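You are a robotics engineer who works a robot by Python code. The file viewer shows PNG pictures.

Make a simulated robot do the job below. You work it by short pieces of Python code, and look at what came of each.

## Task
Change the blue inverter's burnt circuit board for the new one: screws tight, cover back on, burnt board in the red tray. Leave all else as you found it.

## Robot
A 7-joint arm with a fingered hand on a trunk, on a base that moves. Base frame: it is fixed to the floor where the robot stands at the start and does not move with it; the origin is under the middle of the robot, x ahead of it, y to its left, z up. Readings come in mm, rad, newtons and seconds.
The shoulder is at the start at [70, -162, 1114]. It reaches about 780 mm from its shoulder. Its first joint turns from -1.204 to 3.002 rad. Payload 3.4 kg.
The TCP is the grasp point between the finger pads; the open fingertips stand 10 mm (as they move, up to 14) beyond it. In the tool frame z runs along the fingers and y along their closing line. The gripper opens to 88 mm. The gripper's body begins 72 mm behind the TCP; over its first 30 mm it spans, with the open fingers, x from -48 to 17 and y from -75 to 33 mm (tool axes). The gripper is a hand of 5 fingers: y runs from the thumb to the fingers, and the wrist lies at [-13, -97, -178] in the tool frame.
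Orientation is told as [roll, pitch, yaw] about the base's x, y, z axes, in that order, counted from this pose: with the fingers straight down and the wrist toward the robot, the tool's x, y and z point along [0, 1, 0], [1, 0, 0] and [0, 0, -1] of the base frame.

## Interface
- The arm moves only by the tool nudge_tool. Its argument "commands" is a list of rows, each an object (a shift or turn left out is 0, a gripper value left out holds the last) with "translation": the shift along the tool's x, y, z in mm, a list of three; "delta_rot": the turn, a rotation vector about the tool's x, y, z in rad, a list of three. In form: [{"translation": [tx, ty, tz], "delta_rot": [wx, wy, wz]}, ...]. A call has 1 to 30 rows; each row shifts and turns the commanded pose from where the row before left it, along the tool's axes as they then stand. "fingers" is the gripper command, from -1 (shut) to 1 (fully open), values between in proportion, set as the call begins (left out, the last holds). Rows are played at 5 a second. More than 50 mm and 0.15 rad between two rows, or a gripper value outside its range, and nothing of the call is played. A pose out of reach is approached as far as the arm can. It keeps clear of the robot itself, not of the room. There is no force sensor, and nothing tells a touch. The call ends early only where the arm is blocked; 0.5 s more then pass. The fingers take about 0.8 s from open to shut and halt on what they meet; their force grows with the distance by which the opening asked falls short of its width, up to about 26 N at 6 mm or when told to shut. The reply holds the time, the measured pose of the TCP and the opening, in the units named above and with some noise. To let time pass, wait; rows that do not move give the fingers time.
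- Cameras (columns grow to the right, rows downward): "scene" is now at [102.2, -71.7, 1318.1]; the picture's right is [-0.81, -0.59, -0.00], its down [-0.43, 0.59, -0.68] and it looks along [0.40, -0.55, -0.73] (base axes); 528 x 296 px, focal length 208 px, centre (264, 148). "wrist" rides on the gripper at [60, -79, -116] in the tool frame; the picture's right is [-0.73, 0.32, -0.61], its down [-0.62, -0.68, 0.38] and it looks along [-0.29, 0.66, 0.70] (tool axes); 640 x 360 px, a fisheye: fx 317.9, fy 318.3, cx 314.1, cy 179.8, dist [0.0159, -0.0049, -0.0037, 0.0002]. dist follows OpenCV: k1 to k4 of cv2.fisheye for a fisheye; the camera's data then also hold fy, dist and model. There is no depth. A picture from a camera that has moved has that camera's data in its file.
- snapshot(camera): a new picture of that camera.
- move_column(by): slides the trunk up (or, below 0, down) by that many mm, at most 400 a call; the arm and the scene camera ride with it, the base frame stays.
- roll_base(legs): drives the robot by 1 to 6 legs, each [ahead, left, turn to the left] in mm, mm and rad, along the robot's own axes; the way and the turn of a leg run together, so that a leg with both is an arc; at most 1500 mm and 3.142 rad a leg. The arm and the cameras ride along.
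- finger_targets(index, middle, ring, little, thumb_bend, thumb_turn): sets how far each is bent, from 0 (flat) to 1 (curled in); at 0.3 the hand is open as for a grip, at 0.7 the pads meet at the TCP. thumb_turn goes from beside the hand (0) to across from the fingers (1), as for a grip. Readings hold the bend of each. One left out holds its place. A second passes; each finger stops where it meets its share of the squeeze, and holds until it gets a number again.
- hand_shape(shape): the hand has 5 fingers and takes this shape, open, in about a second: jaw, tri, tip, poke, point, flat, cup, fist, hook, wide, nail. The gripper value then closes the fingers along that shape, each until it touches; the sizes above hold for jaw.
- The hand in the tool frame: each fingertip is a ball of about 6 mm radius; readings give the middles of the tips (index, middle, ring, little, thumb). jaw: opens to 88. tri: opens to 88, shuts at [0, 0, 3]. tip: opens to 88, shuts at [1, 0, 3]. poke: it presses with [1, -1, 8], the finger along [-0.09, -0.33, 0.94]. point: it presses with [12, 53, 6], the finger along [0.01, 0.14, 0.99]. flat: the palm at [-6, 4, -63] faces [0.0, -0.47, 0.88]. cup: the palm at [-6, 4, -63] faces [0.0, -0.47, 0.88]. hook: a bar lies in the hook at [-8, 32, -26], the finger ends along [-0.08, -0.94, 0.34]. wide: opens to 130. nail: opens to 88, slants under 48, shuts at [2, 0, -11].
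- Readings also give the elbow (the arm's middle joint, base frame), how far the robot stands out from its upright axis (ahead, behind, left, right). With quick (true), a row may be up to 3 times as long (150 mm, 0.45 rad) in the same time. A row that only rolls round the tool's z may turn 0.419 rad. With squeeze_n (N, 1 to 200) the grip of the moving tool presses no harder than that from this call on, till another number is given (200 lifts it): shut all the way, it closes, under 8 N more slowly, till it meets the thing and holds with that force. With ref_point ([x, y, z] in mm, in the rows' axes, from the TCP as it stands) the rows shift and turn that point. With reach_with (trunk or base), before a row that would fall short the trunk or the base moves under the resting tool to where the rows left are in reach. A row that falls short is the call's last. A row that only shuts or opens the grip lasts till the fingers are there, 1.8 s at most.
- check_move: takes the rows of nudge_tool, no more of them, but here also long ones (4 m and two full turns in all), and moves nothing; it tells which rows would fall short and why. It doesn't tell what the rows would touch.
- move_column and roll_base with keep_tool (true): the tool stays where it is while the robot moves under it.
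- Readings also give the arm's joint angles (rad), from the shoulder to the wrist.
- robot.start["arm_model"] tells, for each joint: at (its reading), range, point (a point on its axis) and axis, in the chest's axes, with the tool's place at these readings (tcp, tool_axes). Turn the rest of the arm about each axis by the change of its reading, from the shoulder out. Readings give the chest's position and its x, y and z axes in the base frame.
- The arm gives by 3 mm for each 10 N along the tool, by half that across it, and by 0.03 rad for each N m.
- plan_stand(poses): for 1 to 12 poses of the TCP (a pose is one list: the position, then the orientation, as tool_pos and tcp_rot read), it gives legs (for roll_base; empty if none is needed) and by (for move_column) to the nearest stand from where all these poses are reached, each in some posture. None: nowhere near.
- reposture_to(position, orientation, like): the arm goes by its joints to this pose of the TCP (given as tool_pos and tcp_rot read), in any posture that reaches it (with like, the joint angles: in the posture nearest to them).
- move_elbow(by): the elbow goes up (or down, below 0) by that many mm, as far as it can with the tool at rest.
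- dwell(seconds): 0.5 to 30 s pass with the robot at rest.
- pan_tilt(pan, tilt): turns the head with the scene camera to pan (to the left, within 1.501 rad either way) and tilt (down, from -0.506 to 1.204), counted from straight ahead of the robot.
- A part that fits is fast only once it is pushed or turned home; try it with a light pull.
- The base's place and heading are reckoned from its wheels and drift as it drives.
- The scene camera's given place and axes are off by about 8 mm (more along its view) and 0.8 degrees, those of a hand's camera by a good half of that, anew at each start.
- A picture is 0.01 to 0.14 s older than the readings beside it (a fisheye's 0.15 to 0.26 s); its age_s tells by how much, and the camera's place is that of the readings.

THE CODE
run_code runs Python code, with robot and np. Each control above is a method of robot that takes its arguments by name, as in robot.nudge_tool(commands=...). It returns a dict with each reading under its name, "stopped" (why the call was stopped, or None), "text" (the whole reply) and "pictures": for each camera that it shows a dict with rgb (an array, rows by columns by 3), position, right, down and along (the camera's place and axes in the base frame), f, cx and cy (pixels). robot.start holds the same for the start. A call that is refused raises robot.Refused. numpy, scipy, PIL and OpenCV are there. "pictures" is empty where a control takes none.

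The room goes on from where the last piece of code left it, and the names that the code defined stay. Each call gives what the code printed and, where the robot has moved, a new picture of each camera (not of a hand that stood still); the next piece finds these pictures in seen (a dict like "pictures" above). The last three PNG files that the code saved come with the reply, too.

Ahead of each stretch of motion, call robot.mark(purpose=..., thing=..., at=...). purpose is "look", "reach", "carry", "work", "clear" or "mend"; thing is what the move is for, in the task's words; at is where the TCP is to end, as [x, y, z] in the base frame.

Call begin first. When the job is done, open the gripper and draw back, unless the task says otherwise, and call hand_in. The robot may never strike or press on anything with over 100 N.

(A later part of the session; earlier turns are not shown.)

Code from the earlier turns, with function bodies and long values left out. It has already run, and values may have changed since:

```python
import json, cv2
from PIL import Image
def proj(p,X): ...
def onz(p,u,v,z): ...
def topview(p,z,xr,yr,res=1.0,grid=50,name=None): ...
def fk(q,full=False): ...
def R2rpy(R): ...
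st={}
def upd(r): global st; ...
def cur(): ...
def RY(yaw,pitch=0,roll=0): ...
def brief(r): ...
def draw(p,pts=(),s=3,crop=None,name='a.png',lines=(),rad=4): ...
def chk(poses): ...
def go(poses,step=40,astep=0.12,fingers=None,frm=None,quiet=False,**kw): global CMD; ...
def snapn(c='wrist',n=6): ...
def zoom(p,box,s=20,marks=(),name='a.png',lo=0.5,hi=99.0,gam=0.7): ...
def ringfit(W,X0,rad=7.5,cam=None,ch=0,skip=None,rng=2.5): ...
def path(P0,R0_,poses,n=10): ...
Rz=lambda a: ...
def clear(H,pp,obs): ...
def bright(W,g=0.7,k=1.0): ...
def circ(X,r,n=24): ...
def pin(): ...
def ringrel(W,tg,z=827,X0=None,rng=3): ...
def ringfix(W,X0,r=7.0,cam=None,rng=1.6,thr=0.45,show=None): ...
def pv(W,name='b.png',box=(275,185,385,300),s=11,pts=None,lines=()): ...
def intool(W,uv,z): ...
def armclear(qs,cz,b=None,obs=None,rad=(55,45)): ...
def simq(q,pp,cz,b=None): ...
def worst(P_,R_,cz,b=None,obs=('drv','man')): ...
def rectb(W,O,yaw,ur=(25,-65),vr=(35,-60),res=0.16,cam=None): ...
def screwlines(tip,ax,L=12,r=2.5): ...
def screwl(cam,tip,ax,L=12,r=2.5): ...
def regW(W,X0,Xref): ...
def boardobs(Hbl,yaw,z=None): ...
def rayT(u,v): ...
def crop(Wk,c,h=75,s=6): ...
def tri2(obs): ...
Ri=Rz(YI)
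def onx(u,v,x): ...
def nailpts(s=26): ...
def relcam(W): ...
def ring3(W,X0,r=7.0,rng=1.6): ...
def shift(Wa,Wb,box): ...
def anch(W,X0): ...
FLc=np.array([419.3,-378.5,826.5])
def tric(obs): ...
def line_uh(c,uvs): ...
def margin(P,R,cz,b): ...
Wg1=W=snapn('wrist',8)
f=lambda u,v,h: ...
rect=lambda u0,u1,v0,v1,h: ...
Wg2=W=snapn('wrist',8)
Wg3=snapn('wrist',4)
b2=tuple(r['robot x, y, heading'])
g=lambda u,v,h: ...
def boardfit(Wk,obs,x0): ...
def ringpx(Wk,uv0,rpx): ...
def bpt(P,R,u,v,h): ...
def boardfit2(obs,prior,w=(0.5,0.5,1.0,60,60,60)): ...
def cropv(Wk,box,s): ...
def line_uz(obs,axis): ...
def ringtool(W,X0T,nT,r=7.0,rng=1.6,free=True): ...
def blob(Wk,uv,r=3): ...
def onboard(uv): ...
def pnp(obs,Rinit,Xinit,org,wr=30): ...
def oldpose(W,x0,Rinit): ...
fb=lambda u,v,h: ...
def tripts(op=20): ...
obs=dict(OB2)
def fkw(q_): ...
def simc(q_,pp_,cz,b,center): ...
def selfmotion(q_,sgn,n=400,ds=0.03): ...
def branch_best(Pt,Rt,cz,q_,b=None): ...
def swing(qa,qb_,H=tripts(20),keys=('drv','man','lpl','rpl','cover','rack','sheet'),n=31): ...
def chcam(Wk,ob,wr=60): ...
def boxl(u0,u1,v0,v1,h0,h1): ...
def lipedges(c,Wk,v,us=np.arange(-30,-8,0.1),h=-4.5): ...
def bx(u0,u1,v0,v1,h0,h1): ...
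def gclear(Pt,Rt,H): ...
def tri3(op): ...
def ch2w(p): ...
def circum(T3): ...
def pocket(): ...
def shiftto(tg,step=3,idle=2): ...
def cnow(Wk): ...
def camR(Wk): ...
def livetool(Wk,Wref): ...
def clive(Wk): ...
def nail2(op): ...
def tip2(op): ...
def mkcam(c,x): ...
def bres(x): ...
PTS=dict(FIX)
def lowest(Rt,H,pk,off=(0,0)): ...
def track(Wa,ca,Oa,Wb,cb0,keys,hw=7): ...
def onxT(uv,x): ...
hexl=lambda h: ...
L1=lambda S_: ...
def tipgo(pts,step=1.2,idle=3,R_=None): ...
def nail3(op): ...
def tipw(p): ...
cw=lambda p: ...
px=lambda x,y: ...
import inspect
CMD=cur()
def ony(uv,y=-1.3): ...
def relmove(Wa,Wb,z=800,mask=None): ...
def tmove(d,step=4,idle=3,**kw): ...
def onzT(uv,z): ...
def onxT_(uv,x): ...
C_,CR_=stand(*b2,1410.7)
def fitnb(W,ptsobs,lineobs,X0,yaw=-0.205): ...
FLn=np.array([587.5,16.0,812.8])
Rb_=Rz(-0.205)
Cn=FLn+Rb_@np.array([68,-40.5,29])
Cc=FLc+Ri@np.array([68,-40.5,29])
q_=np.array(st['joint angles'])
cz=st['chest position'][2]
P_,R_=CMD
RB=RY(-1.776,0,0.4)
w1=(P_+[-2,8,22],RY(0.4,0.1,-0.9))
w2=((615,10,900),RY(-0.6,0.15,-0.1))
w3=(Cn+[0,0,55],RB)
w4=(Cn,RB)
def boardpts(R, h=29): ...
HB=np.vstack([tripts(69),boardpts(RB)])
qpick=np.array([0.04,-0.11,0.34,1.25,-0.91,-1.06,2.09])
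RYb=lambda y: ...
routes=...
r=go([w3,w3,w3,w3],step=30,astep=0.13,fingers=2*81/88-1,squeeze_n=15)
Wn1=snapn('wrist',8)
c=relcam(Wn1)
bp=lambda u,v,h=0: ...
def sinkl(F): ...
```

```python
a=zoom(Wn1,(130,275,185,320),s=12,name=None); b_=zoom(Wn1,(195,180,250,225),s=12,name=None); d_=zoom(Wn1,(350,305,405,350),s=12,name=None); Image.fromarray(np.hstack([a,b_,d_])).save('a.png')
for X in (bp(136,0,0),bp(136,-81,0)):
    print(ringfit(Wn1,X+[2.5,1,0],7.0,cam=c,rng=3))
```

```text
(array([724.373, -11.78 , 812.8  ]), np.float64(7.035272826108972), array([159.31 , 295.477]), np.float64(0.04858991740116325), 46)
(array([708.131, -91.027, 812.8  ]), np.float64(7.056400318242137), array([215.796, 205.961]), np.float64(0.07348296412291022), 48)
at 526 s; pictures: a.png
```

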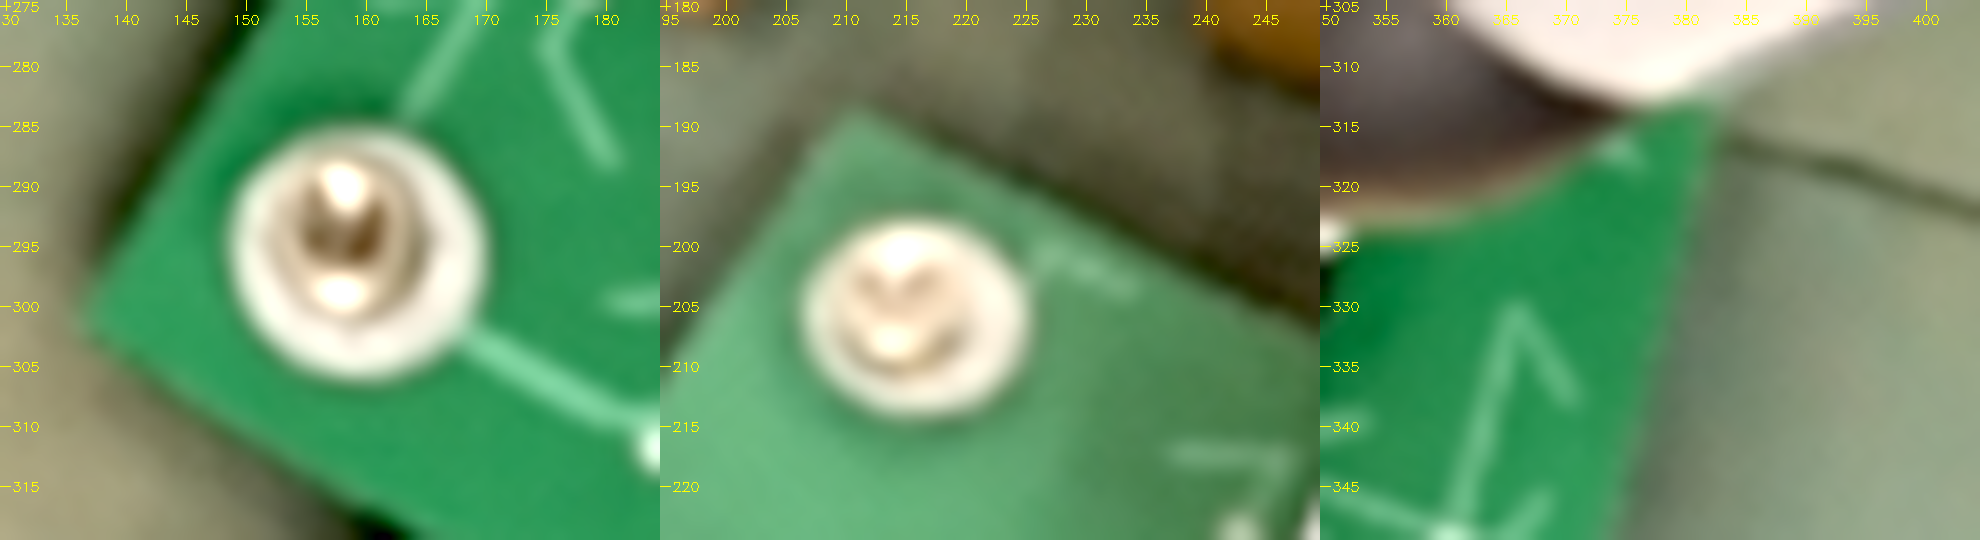

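```python
Cn=np.array([649.3,-37.75,812.7+29]); RB=RY(-0.202-np.pi/2,0,0.4)
off=cur()[0]-CMD[0]; print(off, R2rpy(cur()[1])-R2rpy(CMD[1]))
RBc=RY(-0.202-np.pi/2+0.005,0.004,0.402)
Pg=Cn-np.array([1.0,0.3,-2.0])
r=go([(Pg+[0,0,25],RBc,15),(Pg,RBc,9),(Pg,RBc),(Pg,RBc),(Pg,RBc)])
Wn2=snapn('wrist',8); c=relcam(Wn2)
XBL=ringfit(Wn2,np.array([724.4,-11.8,812.7]),7.0,cam=c,rng=3); XBR=ringfit(Wn2,np.array([708.1,-91,812.7]),7.0,cam=c,rng=3); print(XBL,XBR,np.linalg.norm(XBL[0]-XBR[0]))
FLn=XBL[0]-Rz(-0.202)@np.array([136,0,0]); Rb_=Rz(-0.202)
draw(dict(c,rgb=bright(Wn2)['rgb']),pts=[bp(0,0,3),bp(136,0,3),bp(136,-81,3)],lines=sinkl(bp),s=2.5,name='a.png')
print(Rb_.T@(cur()[0]-FLn))
```

```text
[ 1.068  0.395 -2.8  ] [-0.002 -0.004 -0.006]
stop None t 527.7 pos [647.9, -36.9, 841.8] rot [0.398, 0.005, -1.773] w 80.7 q [0.017, 0.044, 0.084, 1.25, -0.74, -1.201, 2.229] elb [346.4, 61.6, 1106.7]
(array([724.191, -12.076, 812.7  ]), np.float64(7.0665459459883415), array([147.741, 265.037]), np.float64(0.053023627221346015), 46) (array([707.665, -92.08 , 812.7  ]), np.float64(7.167379961920539), array([222.898, 160.508]), np.float64(0.06432742838846339), 48) 81.69333185813822
[ 66.24  -39.626  29.1  ]
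at 528 s; pictures: scene, wrist, a.png
```

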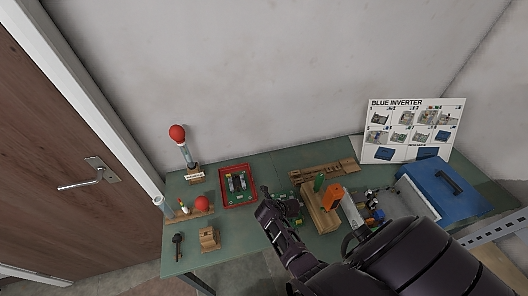

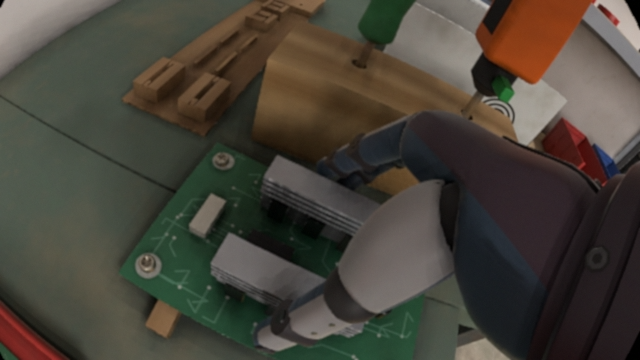

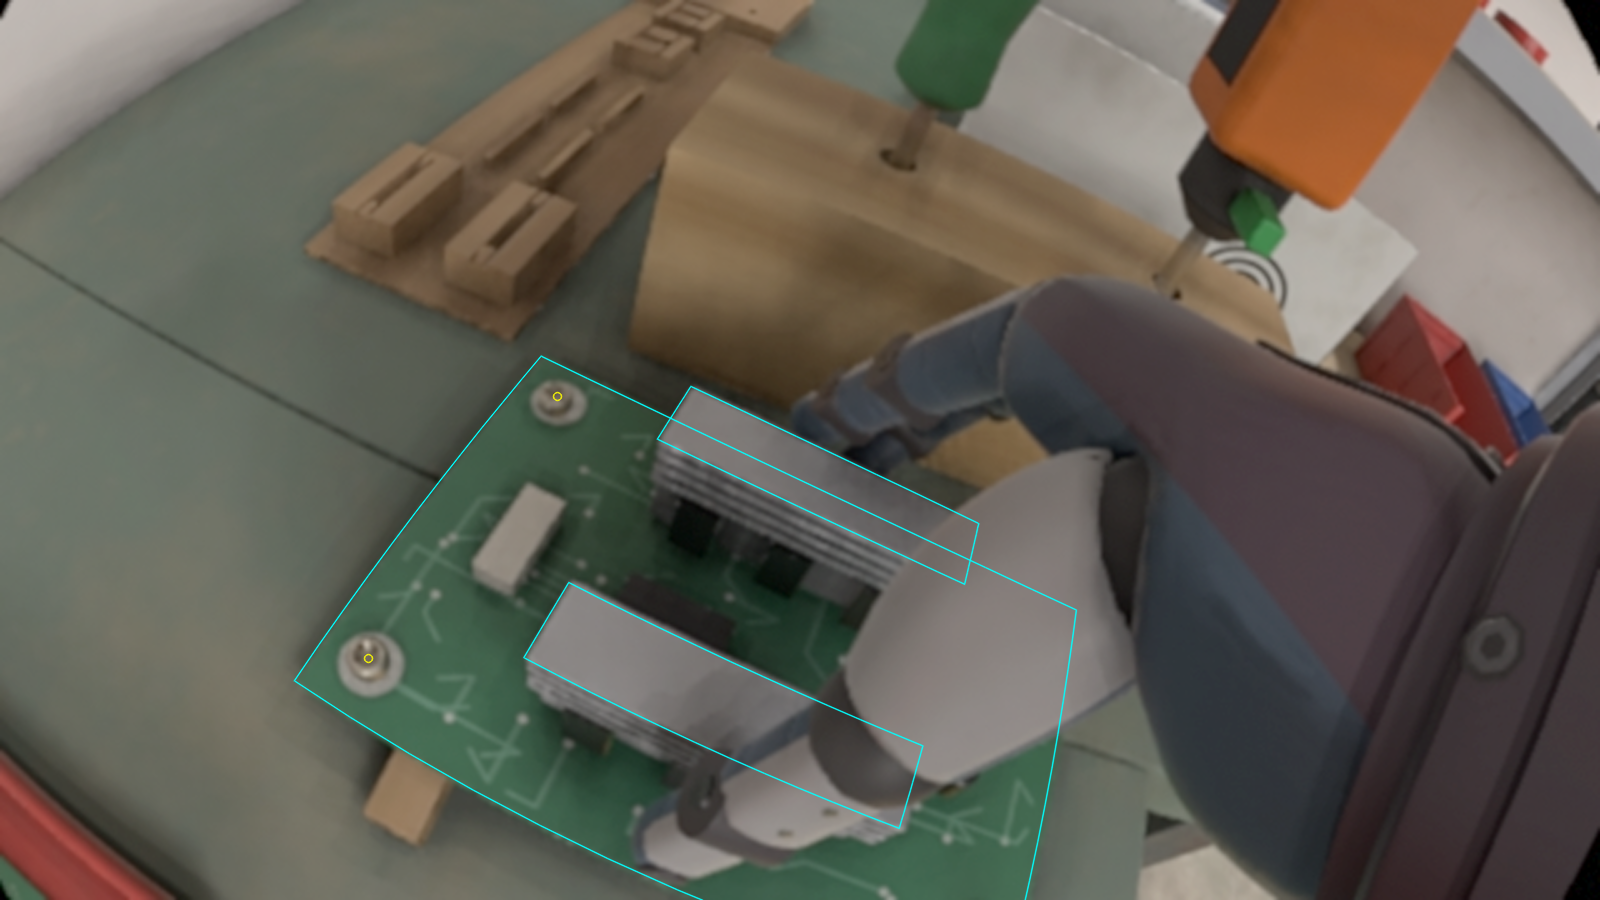

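```python
P_,R_=CMD
r=go([(P_,R_)]*4,fingers=-1,squeeze_n=15)
Wn3=snapn('wrist',6); print(st['fingertips'])
robot.mark(purpose='carry', thing='new board', at=Cc.round().tolist())
P1=P_+[0,0,25]
r=go([(P_+[0,0,6],R_,3),(P1,R_,9),(P1,R_),(P1,R_)])
Wn4=snapn('wrist',8)
Image.fromarray(np.vstack([bright(Wn3)['rgb'][100:360,80:480],bright(Wn4)['rgb'][100:360,80:480]])).resize((1000,1300),Image.LANCZOS).save('a.png'); print(st['fingertips'])
```

```text
stop None t 529.5 pos [648.0, -36.9, 841.7] rot [0.398, 0.005, -1.771] w 64.1 q [0.017, 0.044, 0.084, 1.251, -0.738, -1.199, 2.227] elb [346.4, 61.6, 1106.7]
[[7.0, 38.7, 3.3], [-7.2, 38.8, 4.4], [-20.5, -5.7, -52.0], [-29.9, -7.3, -56.5], [0.3, -35.9, 3.2]]
stop None t 531.1 pos [647.6, -39.4, 867.5] rot [0.398, 0.005, -1.771] w 64.1 q [-0.017, 0.058, 0.072, 1.391, -0.698, -1.288, 2.161] elb [336.1, 57.0, 1105.0]
[[7.0, 38.7, 3.3], [-7.2, 38.8, 4.4], [-21.0, -4.3, -55.0], [-31.3, -5.9, -58.7], [0.3, -35.9, 3.2]]
at 531 s; pictures: scene, wrist, a.png
```

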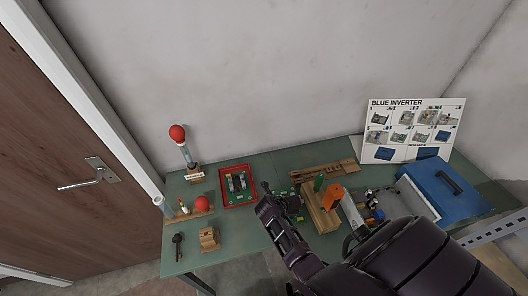

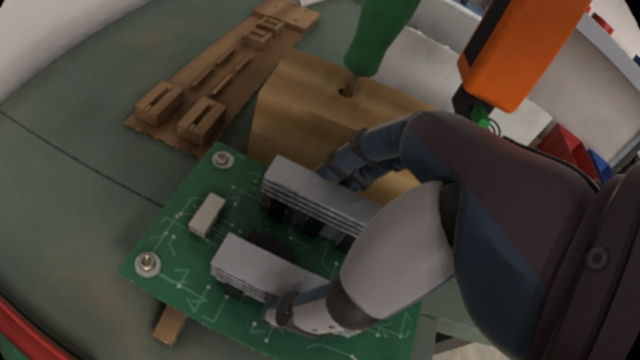

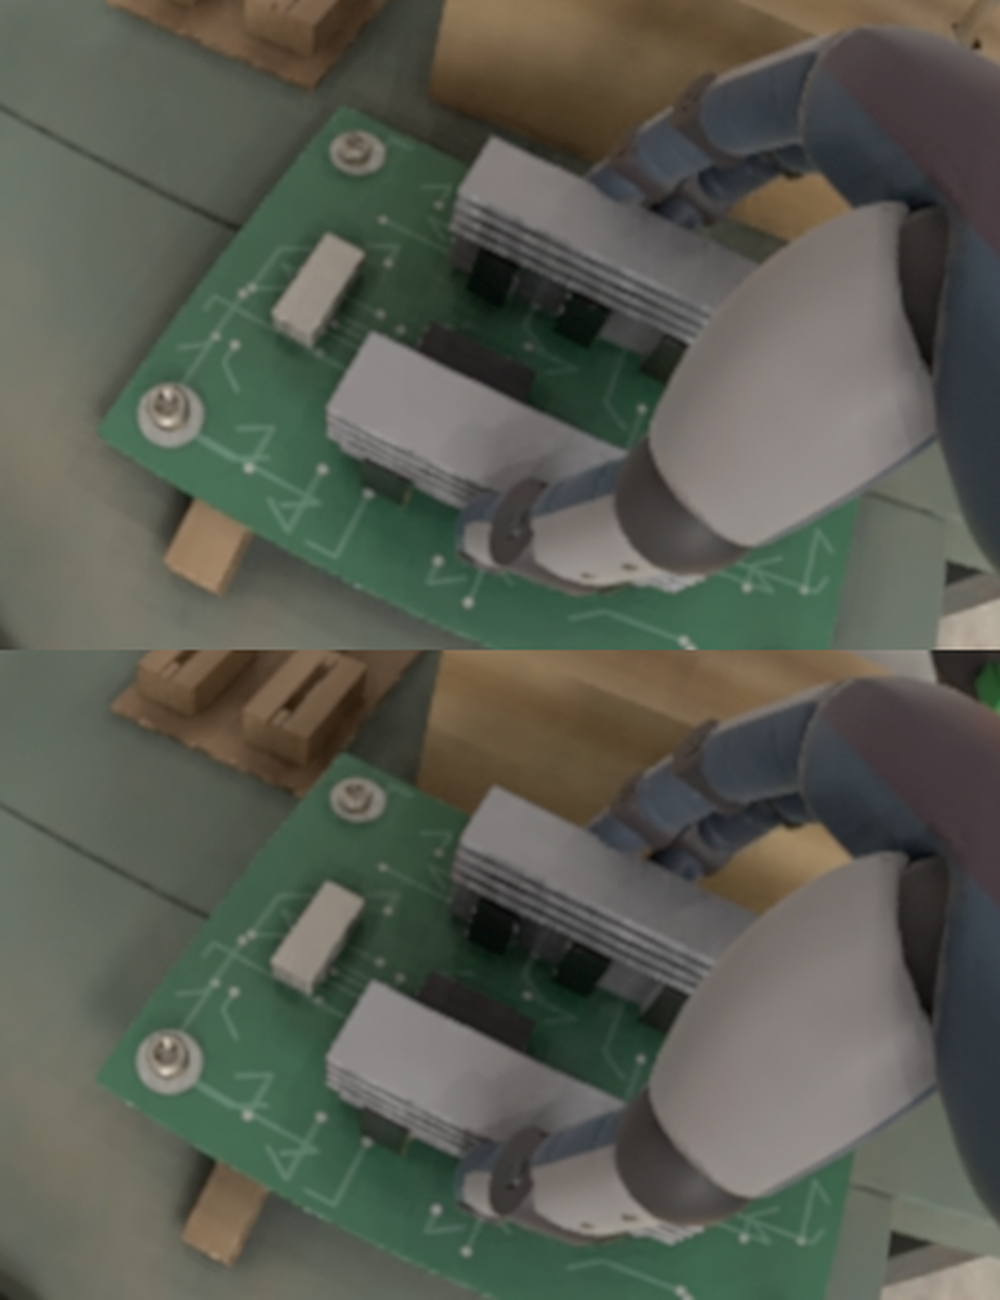

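```python
RYb=lambda y:RY(y,0.004,0.402)
up=[((680,-36,905),RBc),((765,-50,950),RYb(-1.72)),((778,-160,968),RYb(-1.7)),((738,-272,972),RYb(-1.7))]
pp=path(*CMD,up+[((580,-385,970),RBc),(Cc+[0,0,110],RBc)],6); clear(HB,pp,{k:obs[k] for k in ('drv','blk','man','lpl','rpl','sheet','wall')})
r=go(up,step=30)
print(st['fingertips'])
```

```text
drv 62.9 at step 0 pt [ -5.  44. -33.   9.]
   blk 30.4 at step 0 pt [44. 53. 51.  2.]
   man 21.6 at step 21 pt [-85. -53.  -4.   2.]
   lpl 29.1 at step 26 pt [-78. -41.   9.   3.]
   rpl 29.2 at step 35 pt [47. 41. 62.  3.]
   sheet 26.6 at step 28 pt [62. 53. 59.  2.]
   wall 91.4 at step 17 pt [62. 53. 59.  2.]
stop None t 534.4 pos [736.9, -271.9, 971.4] rot [0.399, 0.0, -1.707] w 63.8 q [0.267, 0.469, 0.382, 1.122, -0.3, -1.108, 1.62] elb [427.1, -58.1, 1159.9]
[[7.0, 38.7, 3.3], [-7.2, 38.8, 4.4], [-21.0, -4.3, -55.0], [-31.3, -5.9, -58.7], [0.3, -35.9, 3.2]]
at 535 s; pictures: scene, wrist
```

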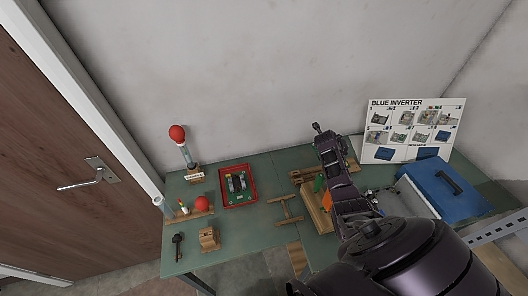

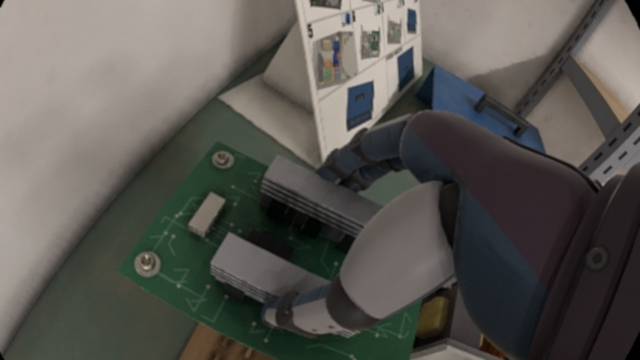

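```python
RBn=RY(-0.19-np.pi/2+0.005,0.004,0.402)
Cc=FLc+Ri@np.array([66.2,-39.8,29])-np.array([1.8,2.8,0])
r=go([((580,-385,970),RBn),(Cc+[0,0,112],RBn)],step=30)
r=upd(robot.move_column(by=-50,keep_tool=True)); brief(r); CMD=cur()
robot.dwell(seconds=0.5)
Wn5=snapn('wrist',8); c=relcam(Wn5)
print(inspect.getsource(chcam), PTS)
f_=lambda u,v,h:FLc+Ri@np.array([u,v,h])-np.array([1.8,2.8,0])
draw(dict(c,rgb=bright(Wn5)['rgb']),pts=[f_(*p) for p in PTS.values()],lines=[[f_(-12,12,0),f_(148,12,0),f_(148,-93,0),f_(-12,-93,0),f_(-12,12,0)]],s=2.5,name='a.png')
```

```text
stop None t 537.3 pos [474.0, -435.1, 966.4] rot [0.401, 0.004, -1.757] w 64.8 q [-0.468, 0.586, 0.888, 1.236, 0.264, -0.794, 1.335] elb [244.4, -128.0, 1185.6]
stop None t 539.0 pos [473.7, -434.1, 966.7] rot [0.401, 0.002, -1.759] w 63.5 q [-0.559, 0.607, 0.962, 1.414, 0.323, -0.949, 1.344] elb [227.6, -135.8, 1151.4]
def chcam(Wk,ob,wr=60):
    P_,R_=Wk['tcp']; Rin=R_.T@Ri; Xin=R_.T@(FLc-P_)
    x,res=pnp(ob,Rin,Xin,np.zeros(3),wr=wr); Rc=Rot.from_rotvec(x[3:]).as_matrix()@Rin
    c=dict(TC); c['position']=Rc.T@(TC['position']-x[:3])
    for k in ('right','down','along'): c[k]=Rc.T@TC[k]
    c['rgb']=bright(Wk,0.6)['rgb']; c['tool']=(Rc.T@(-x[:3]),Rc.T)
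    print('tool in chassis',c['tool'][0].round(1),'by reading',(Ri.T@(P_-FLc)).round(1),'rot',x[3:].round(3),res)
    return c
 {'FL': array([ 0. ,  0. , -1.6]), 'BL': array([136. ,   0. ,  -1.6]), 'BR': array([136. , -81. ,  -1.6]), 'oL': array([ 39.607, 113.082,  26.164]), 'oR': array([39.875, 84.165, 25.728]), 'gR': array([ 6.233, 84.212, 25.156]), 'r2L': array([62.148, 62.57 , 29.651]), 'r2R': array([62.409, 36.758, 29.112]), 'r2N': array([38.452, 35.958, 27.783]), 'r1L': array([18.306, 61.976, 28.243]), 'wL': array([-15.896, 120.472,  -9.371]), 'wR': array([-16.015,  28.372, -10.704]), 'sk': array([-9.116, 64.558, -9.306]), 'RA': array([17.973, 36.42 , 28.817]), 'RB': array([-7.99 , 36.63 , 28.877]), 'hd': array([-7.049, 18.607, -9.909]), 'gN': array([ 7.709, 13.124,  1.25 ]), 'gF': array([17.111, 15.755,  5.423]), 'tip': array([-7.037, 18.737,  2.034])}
at 539 s; pictures: scene, wrist, a.png
```

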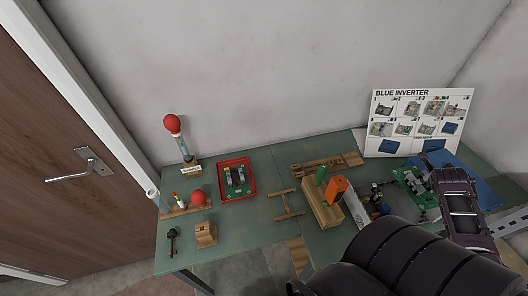

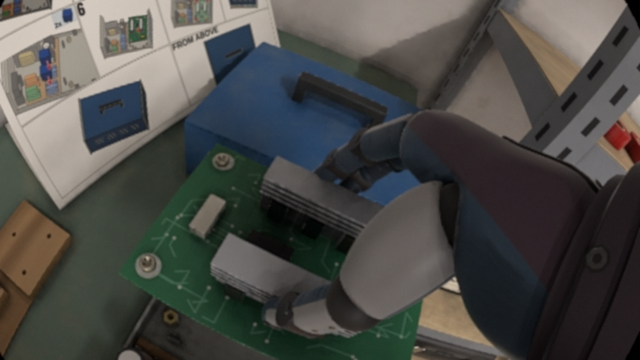

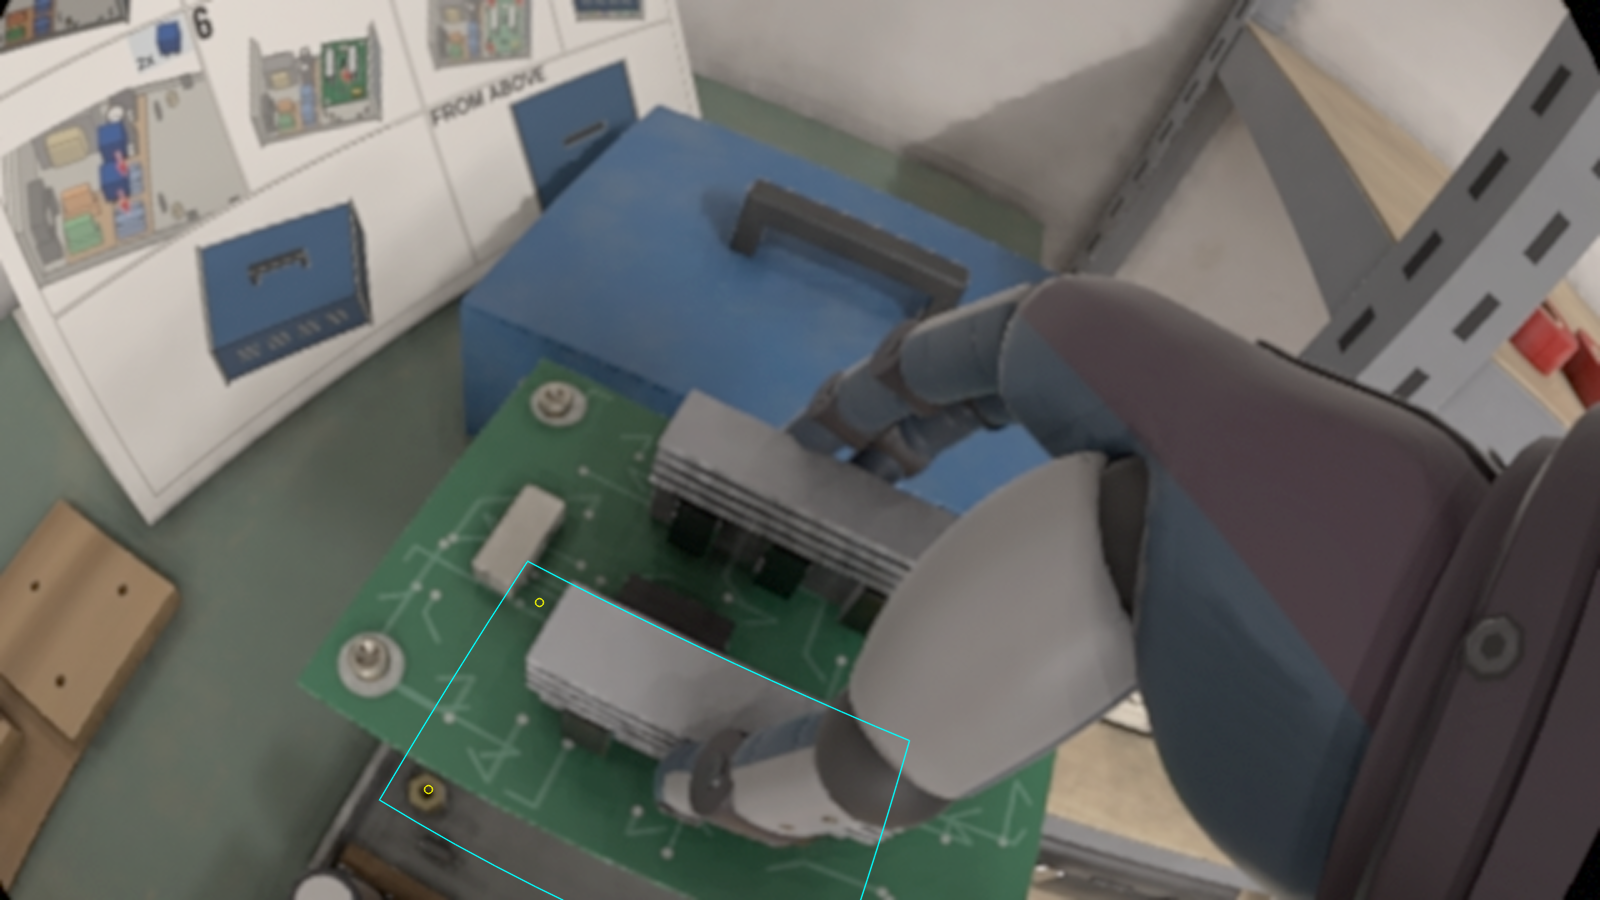

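```python
def ringsT(W,Rrel,Xfl):
    """rings BL,BR and front edge -> board pose in the tool frame"""
    P,R=W['tcp']; c=relcam(W); out=[]
    for p in ((136,0,0),(136,-81,0)):
        X=P+R@(Xfl+Rrel@np.array(p,float)); out.append(ringfit(W,X,7.0,cam=c,rng=2.5)[2])
    return out
P2,R2=Wn2['tcp']; Rrel=R2.T@Rz(-0.204); Xfl=R2.T@(np.array([724.19,-12.08,813.3])-Rz(-0.204)@np.array([136,0,0])-P2)
for w in (Wn2,Wn3,Wn4,Wn5): print([p.round(2) for p in ringsT(w,Rrel,Xfl)])
# the old board as it lay in the nest, seen from this stand
for w in (Wg1,Wg2,Wg3):
    cg=relcam(w); A=ringfit(w,f_(136,0,0),7.0,cam=cg,rng=3.5); B_=ringfit(w,f_(136,-81,0),7.0,cam=cg,rng=3.5); d=A[0]-B_[0]
    print(A[0].round(1),round(A[1],2),B_[0].round(1),round(B_[1],2),round(np.linalg.norm(d),1),round(np.arctan2(-d[0],d[1]),4), f_(136,0,0).round(1))
a=zoom(Wn5,(150,298,195,343),s=14,name=None,marks=[proj(c,f_(136,0,-1.6))]); b_=zoom(Wn5,(395,300,440,345),s=14,name=None); Image.fromarray(np.hstack([a,b_])).save('a.png')
Image.fromarray(np.vstack([bright(Wg2,0.6)['rgb'],bright(Wg3,0.6)['rgb']])).resize((1280,1440),Image.LANCZOS).save('b.png')
```

```text
[array([147.74, 265.04]), array([222.9 , 160.51])]
[array([147.66, 265.34]), array([222.47, 160.45])]
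[array([147.16, 264.  ]), array([222.63, 159.29])]
[array([147.81, 265.14]), array([222.94, 161.  ])]
[ 552.  -405.1  826.5] 6.99 [ 536.7 -485.2  826.5] 7.04 81.5 -0.1888 [ 551.1 -407.   826.5]
[ 552.7 -405.6  826.5] 6.98 [ 537.2 -486.   826.5] 7.03 81.8 -0.1898 [ 551.1 -407.   826.5]
[ 551.9 -405.   826.5] 6.96 [ 536.4 -484.9  826.5] 7.01 81.4 -0.1921 [ 551.1 -407.   826.5]
at 539 s; pictures: a.png, b.png
```

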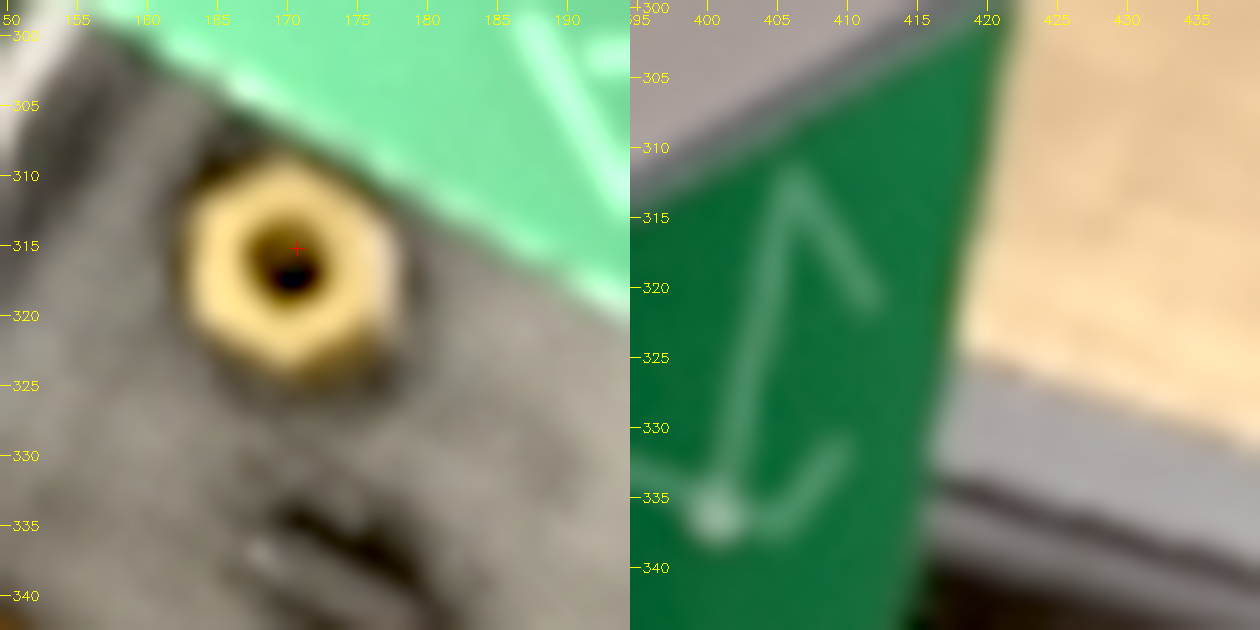

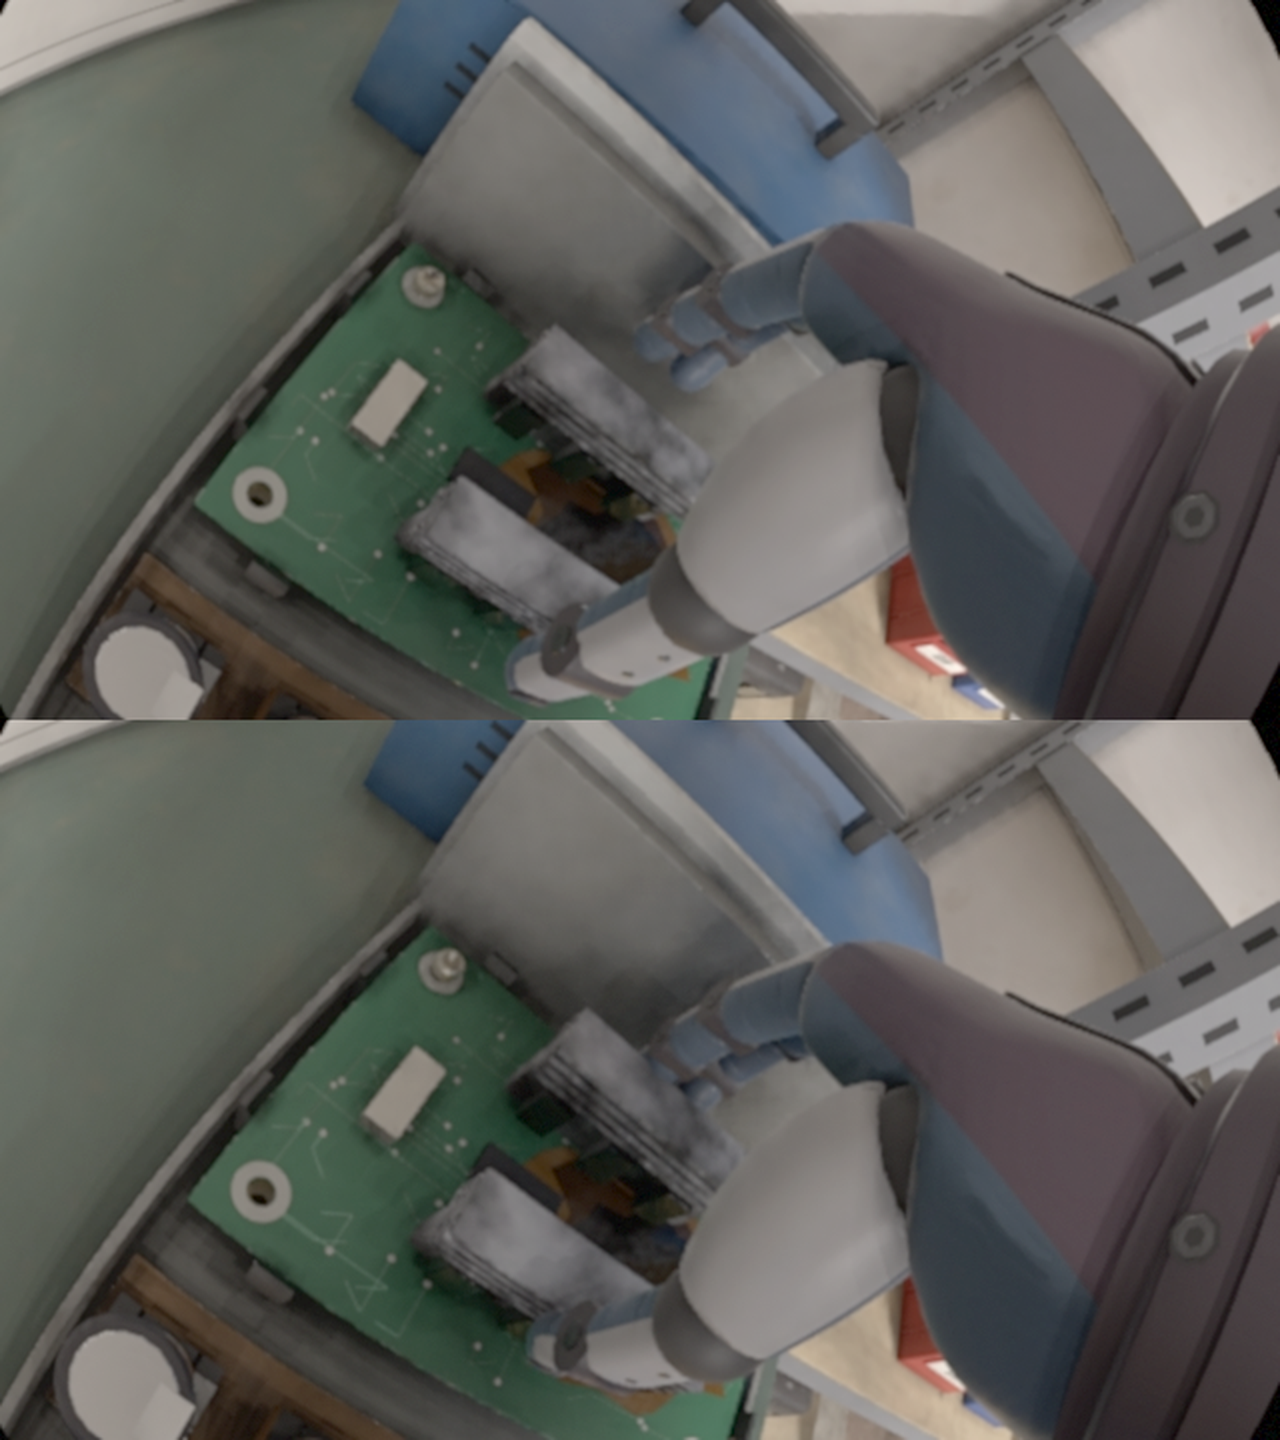

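```python
BLp=onz(c,170.1,316.3,824.9); print(BLp, f_(136,0,-1.6))
FLs=np.r_[BLp[:2],826.5]-Ri@np.array([136,0,0])
Rt=Ri@Rrel.T; Pt=FLs-Rt@Xfl; print(Pt,R2rpy(Rt),cur()[0],R2rpy(cur()[1]))
r=go([(Pt+[0,0,85],Rt,15),(Pt+[0,0,26],Rt,12),(Pt+[0,0,26],Rt),(Pt+[0,0,26],Rt),(Pt+[0,0,26],Rt)])
Wn6=snapn('wrist',12); c=relcam(Wn6); print([p.round(2) for p in ringsT(Wn6,Rrel,Xfl)])
Image.fromarray(bright(Wn6,0.55)['rgb'][40:360,20:460]).resize((1760,1280),Image.LANCZOS).save('a.png')
```

```text
[ 551.287 -405.922  824.9  ] [ 551.053 -406.985  824.9  ]
[ 475.352 -431.807  855.   ] [ 0.398  0.005 -1.759] [ 473.7 -434.1  966.7] [ 0.401  0.002 -1.759]
stop None t 542.3 pos [476.3, -432.2, 880.1] rot [0.399, 0.002, -1.759] w 63.1 q [-0.38, 0.579, 0.845, 1.075, 0.213, -0.675, 1.325] elb [264.8, -122.7, 1130.5]
[array([147.74, 265.  ]), array([222.88, 160.95])]
at 542 s; pictures: scene, wrist, a.png
```

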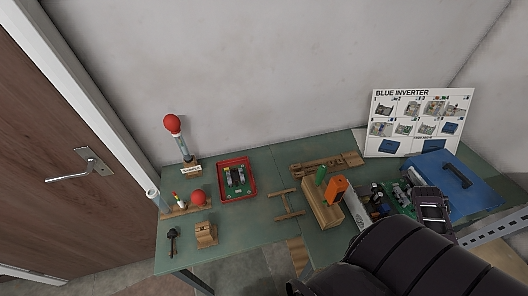

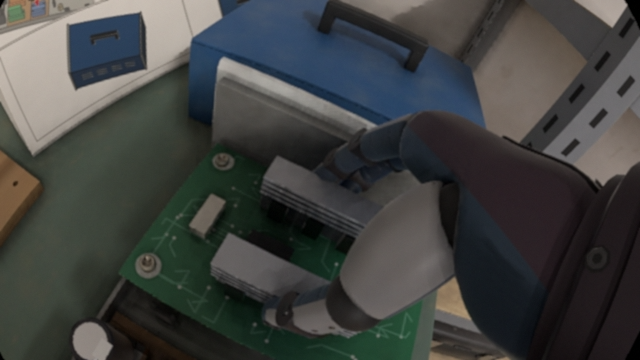

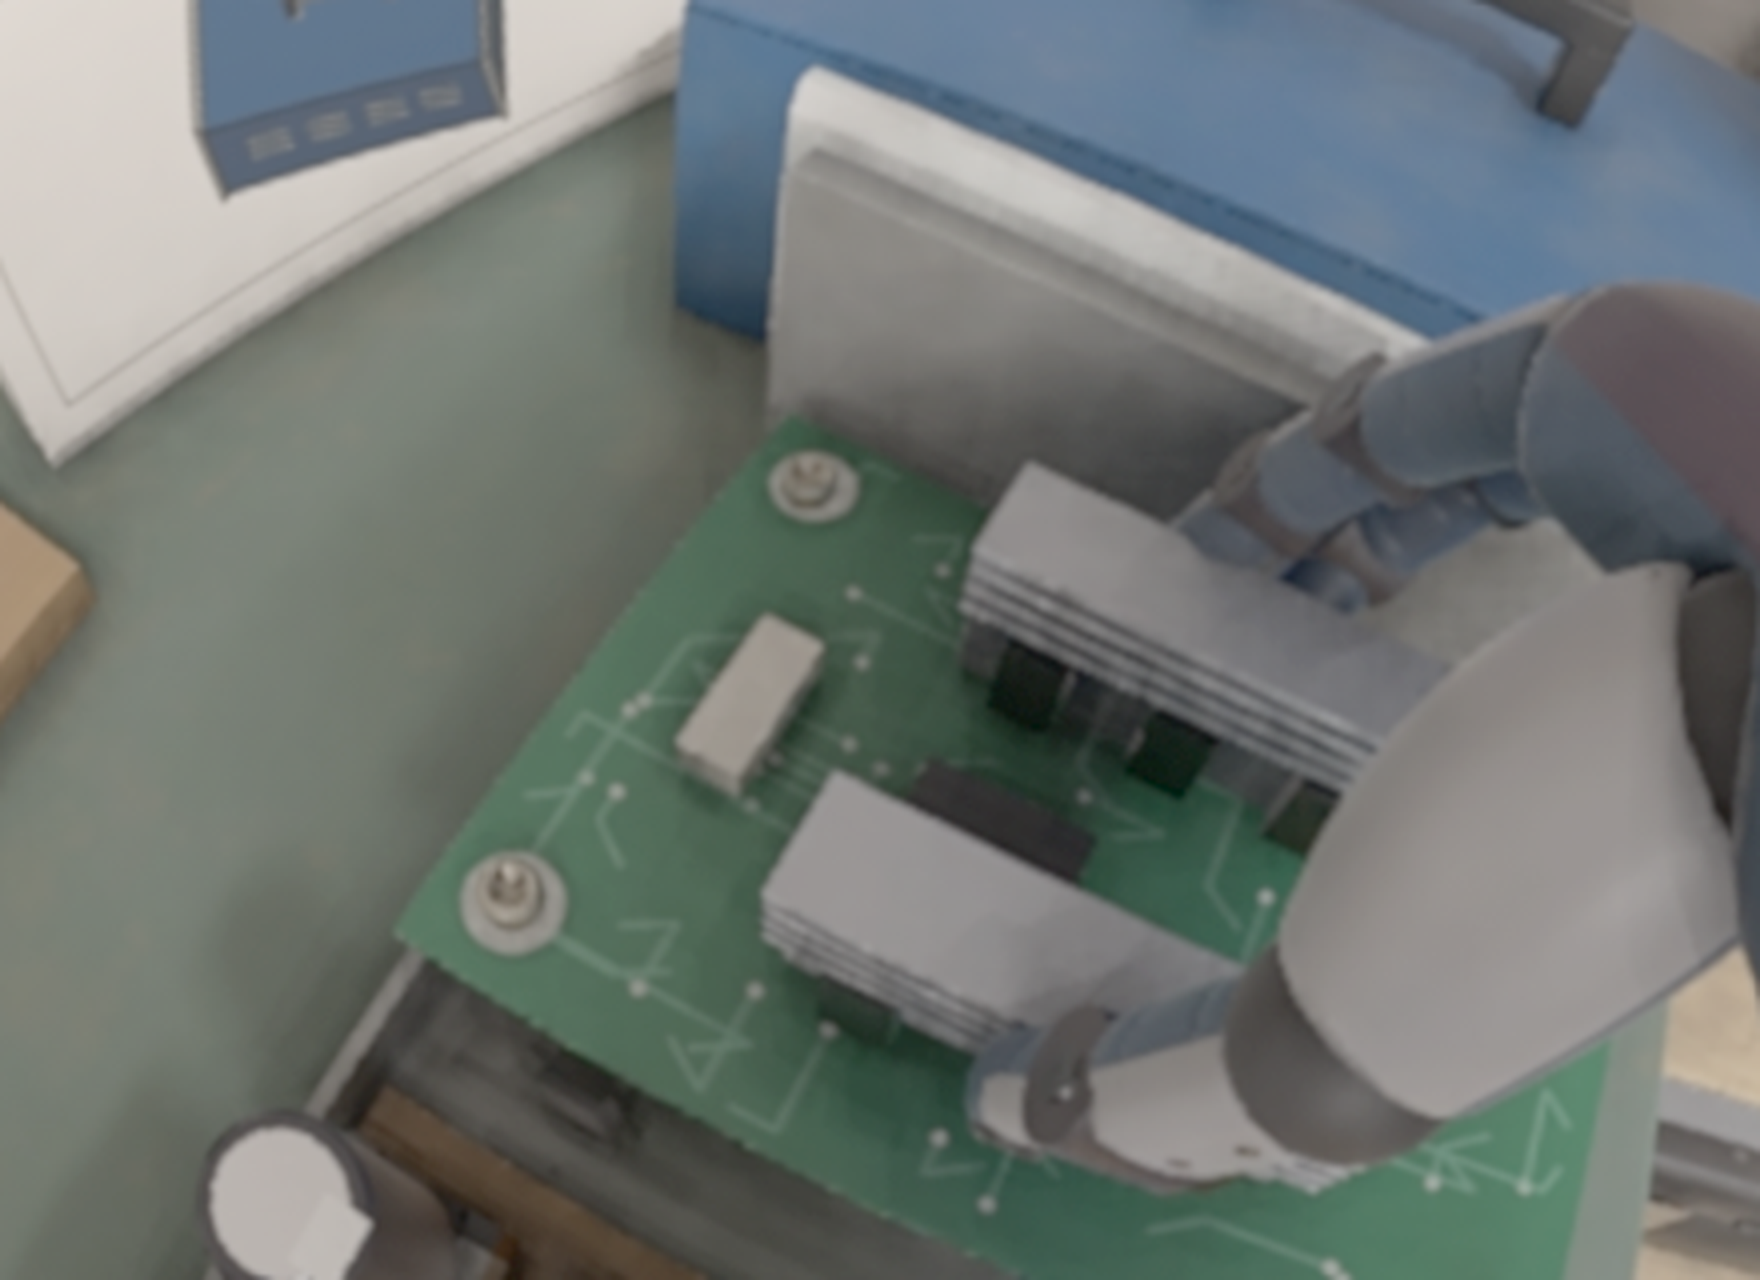

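```python
def ringcam(W):
    P,R=W['tcp']; cg=relcam(W); o=[]
    for p in ((136,0,0),(136,-81,0)):
        o.append((np.array(p,float),ringfit(W,f_(*p)+[1,2,0],7.0,cam=cg,rng=3)[2]))
    return chcam(W,o,wr=300)
cg=[ringcam(w) for w in (Wg1,Wg2,Wg3)]
c6=dict(relcam(Wn6)); 
def tochassis(c,FL0):
    d=dict(c); d['position']=Ri.T@(c['position']-FL0)
    for k in ('right','down','along'): d[k]=Ri.T@c[k]
    return d
c6=tochassis(c6,FLs); c5=tochassis(relcam(Wn5),FLs)
for cc,w in zip(cg+[c5,c6],(Wg1,Wg2,Wg3,Wn5,Wn6)): cc['rgb']=bright(w,0.5)['rgb']
ims=[topview(cc,2,(95,165),(-5,45),0.12,grid=10,name=None) if False else None for cc in cg]
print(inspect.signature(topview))
```

```text
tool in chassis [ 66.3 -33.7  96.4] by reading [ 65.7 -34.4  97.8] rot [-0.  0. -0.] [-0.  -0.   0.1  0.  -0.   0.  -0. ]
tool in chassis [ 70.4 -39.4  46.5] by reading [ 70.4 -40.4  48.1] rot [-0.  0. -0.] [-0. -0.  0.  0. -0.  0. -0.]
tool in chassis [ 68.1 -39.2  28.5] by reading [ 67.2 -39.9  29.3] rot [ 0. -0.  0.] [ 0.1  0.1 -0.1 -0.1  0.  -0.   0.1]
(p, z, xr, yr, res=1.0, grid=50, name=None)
at 542 s; pictures: none, as the robot has not moved
```

```python
def tv(cc,z,xr,yr,res=0.125,grid=10,gain=1.0):
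    im=topview(cc,z,xr,yr,res,0,None).astype(np.float32); l,h=np.percentile(im,1),np.percentile(im,99.5); im=(np.clip((im-l)/(h-l+1e-6),0,1)*255).astype(np.uint8); im=np.ascontiguousarray(im)
    for x in np.arange(np.ceil(xr[0]/grid)*grid,xr[1],grid):
        r_=int(round((xr[1]-x)/res)); cv2.line(im,(0,r_),(im.shape[1],r_),(255,255,0),1); cv2.putText(im,str(int(x)),(2,r_-2),0,0.4,(255,255,0),1)
    for y in np.arange(np.ceil(yr[0]/grid)*grid,yr[1],grid):
        c_=int(round((yr[1]-y)/res)); cv2.line(im,(c_,0),(c_,im.shape[0]),(255,255,0),1); cv2.putText(im,str(int(y)),(c_+2,12),0,0.4,(255,255,0),1)
    return im
rows=[]
rows.append(np.hstack([tv(cc,43.5,(115,160),(25,70)) for cc in cg+[c5,c6]]))
rows.append(np.hstack([tv(cc,3,(95,140),(-5,40)) for cc in cg+[c5,c6]]))
rows.append(np.hstack([tv(cc,-5,(125,170),(5,50)) for cc in cg+[c5,c6]]))
Image.fromarray(np.vstack(rows)).save('a.png')
```

```text
at 542 s; pictures: a.png
```

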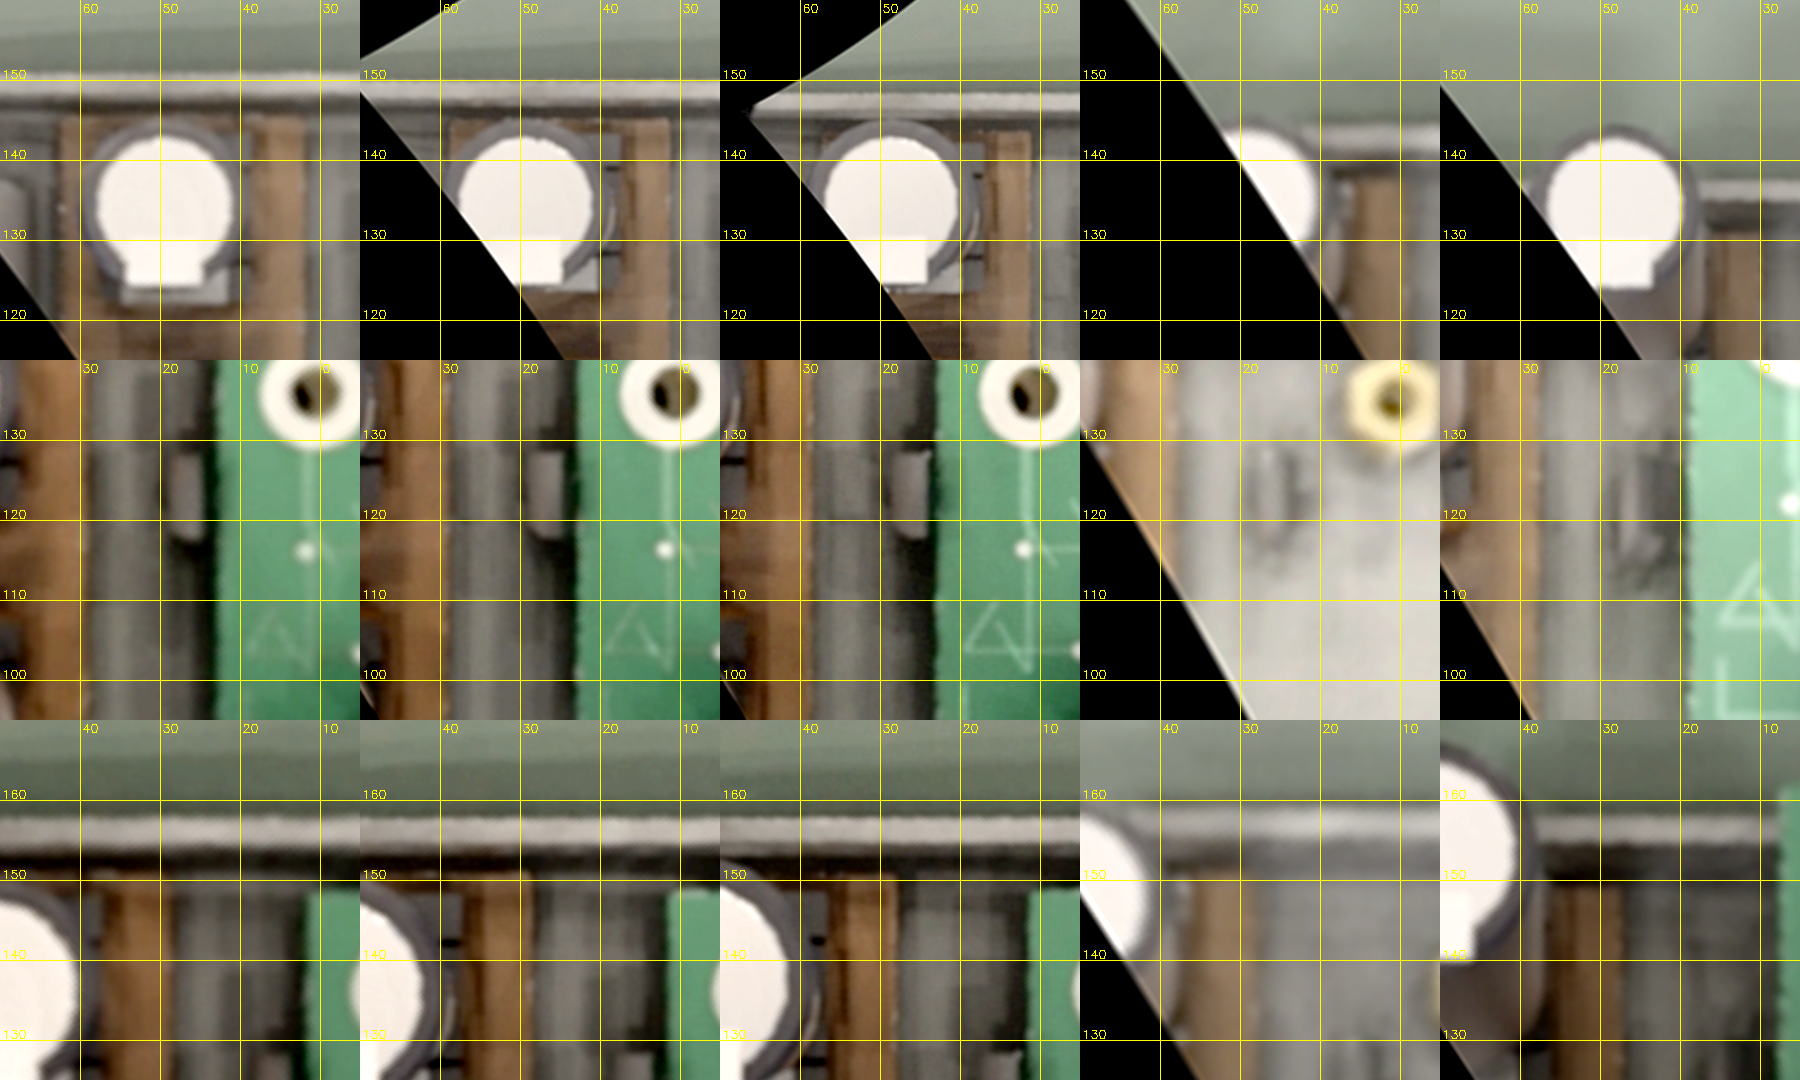

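```python
P_,R_=CMD; P,R=cur(); print(P-P_)
corr=Ri@np.array([-1.2,-0.6,0])
P1=P_+corr+[0,0,-12]; P2=P_+corr+[0,0,-18.5]
r=go([(P1,R_,5),(P2,R_,2),(P2,R_),(P2,R_),(P2,R_)])
Wn7=snapn('wrist',12); c=relcam(Wn7); print([p.round(2) for p in ringsT(Wn7,Rrel,Xfl)])
def showscrews(ws,name='a.png'):
    Image.fromarray(np.vstack([np.hstack([zoom(w,(128,243,170,283),s=10,name=None) for w in ws]),np.hstack([zoom(w,(202,138,244,178),s=10,name=None) for w in ws])])).save(name)
showscrews([Wn6,Wn7])
c7=tochassis(relcam(Wn7),FLs); c7['rgb']=bright(Wn7,0.5)['rgb']; L=[cg[1],cg[2],c6,c7]
Image.fromarray(np.vstack([np.hstack([tv(cc,43.5,(115,160),(25,70)) for cc in L]),np.hstack([tv(cc,3,(110,160),(-5,40)) for cc in L])])).save('b.png')
print(Ri.T@(cur()[0]-Pt))
```

```text
[ 0.948 -0.393 -0.9  ]
stop None t 544.4 pos [475.5, -433.1, 862.5] rot [0.4, 0.004, -1.76] w 62.4 q [-0.34, 0.585, 0.826, 0.974, 0.204, -0.6, 1.312] elb [276.8, -120.8, 1125.4]
[array([146.85, 264.93]), array([222.66, 160.45])]
[ 0.39  -1.242  7.5  ]
at 544 s; pictures: scene, wrist, a.png, b.png
```

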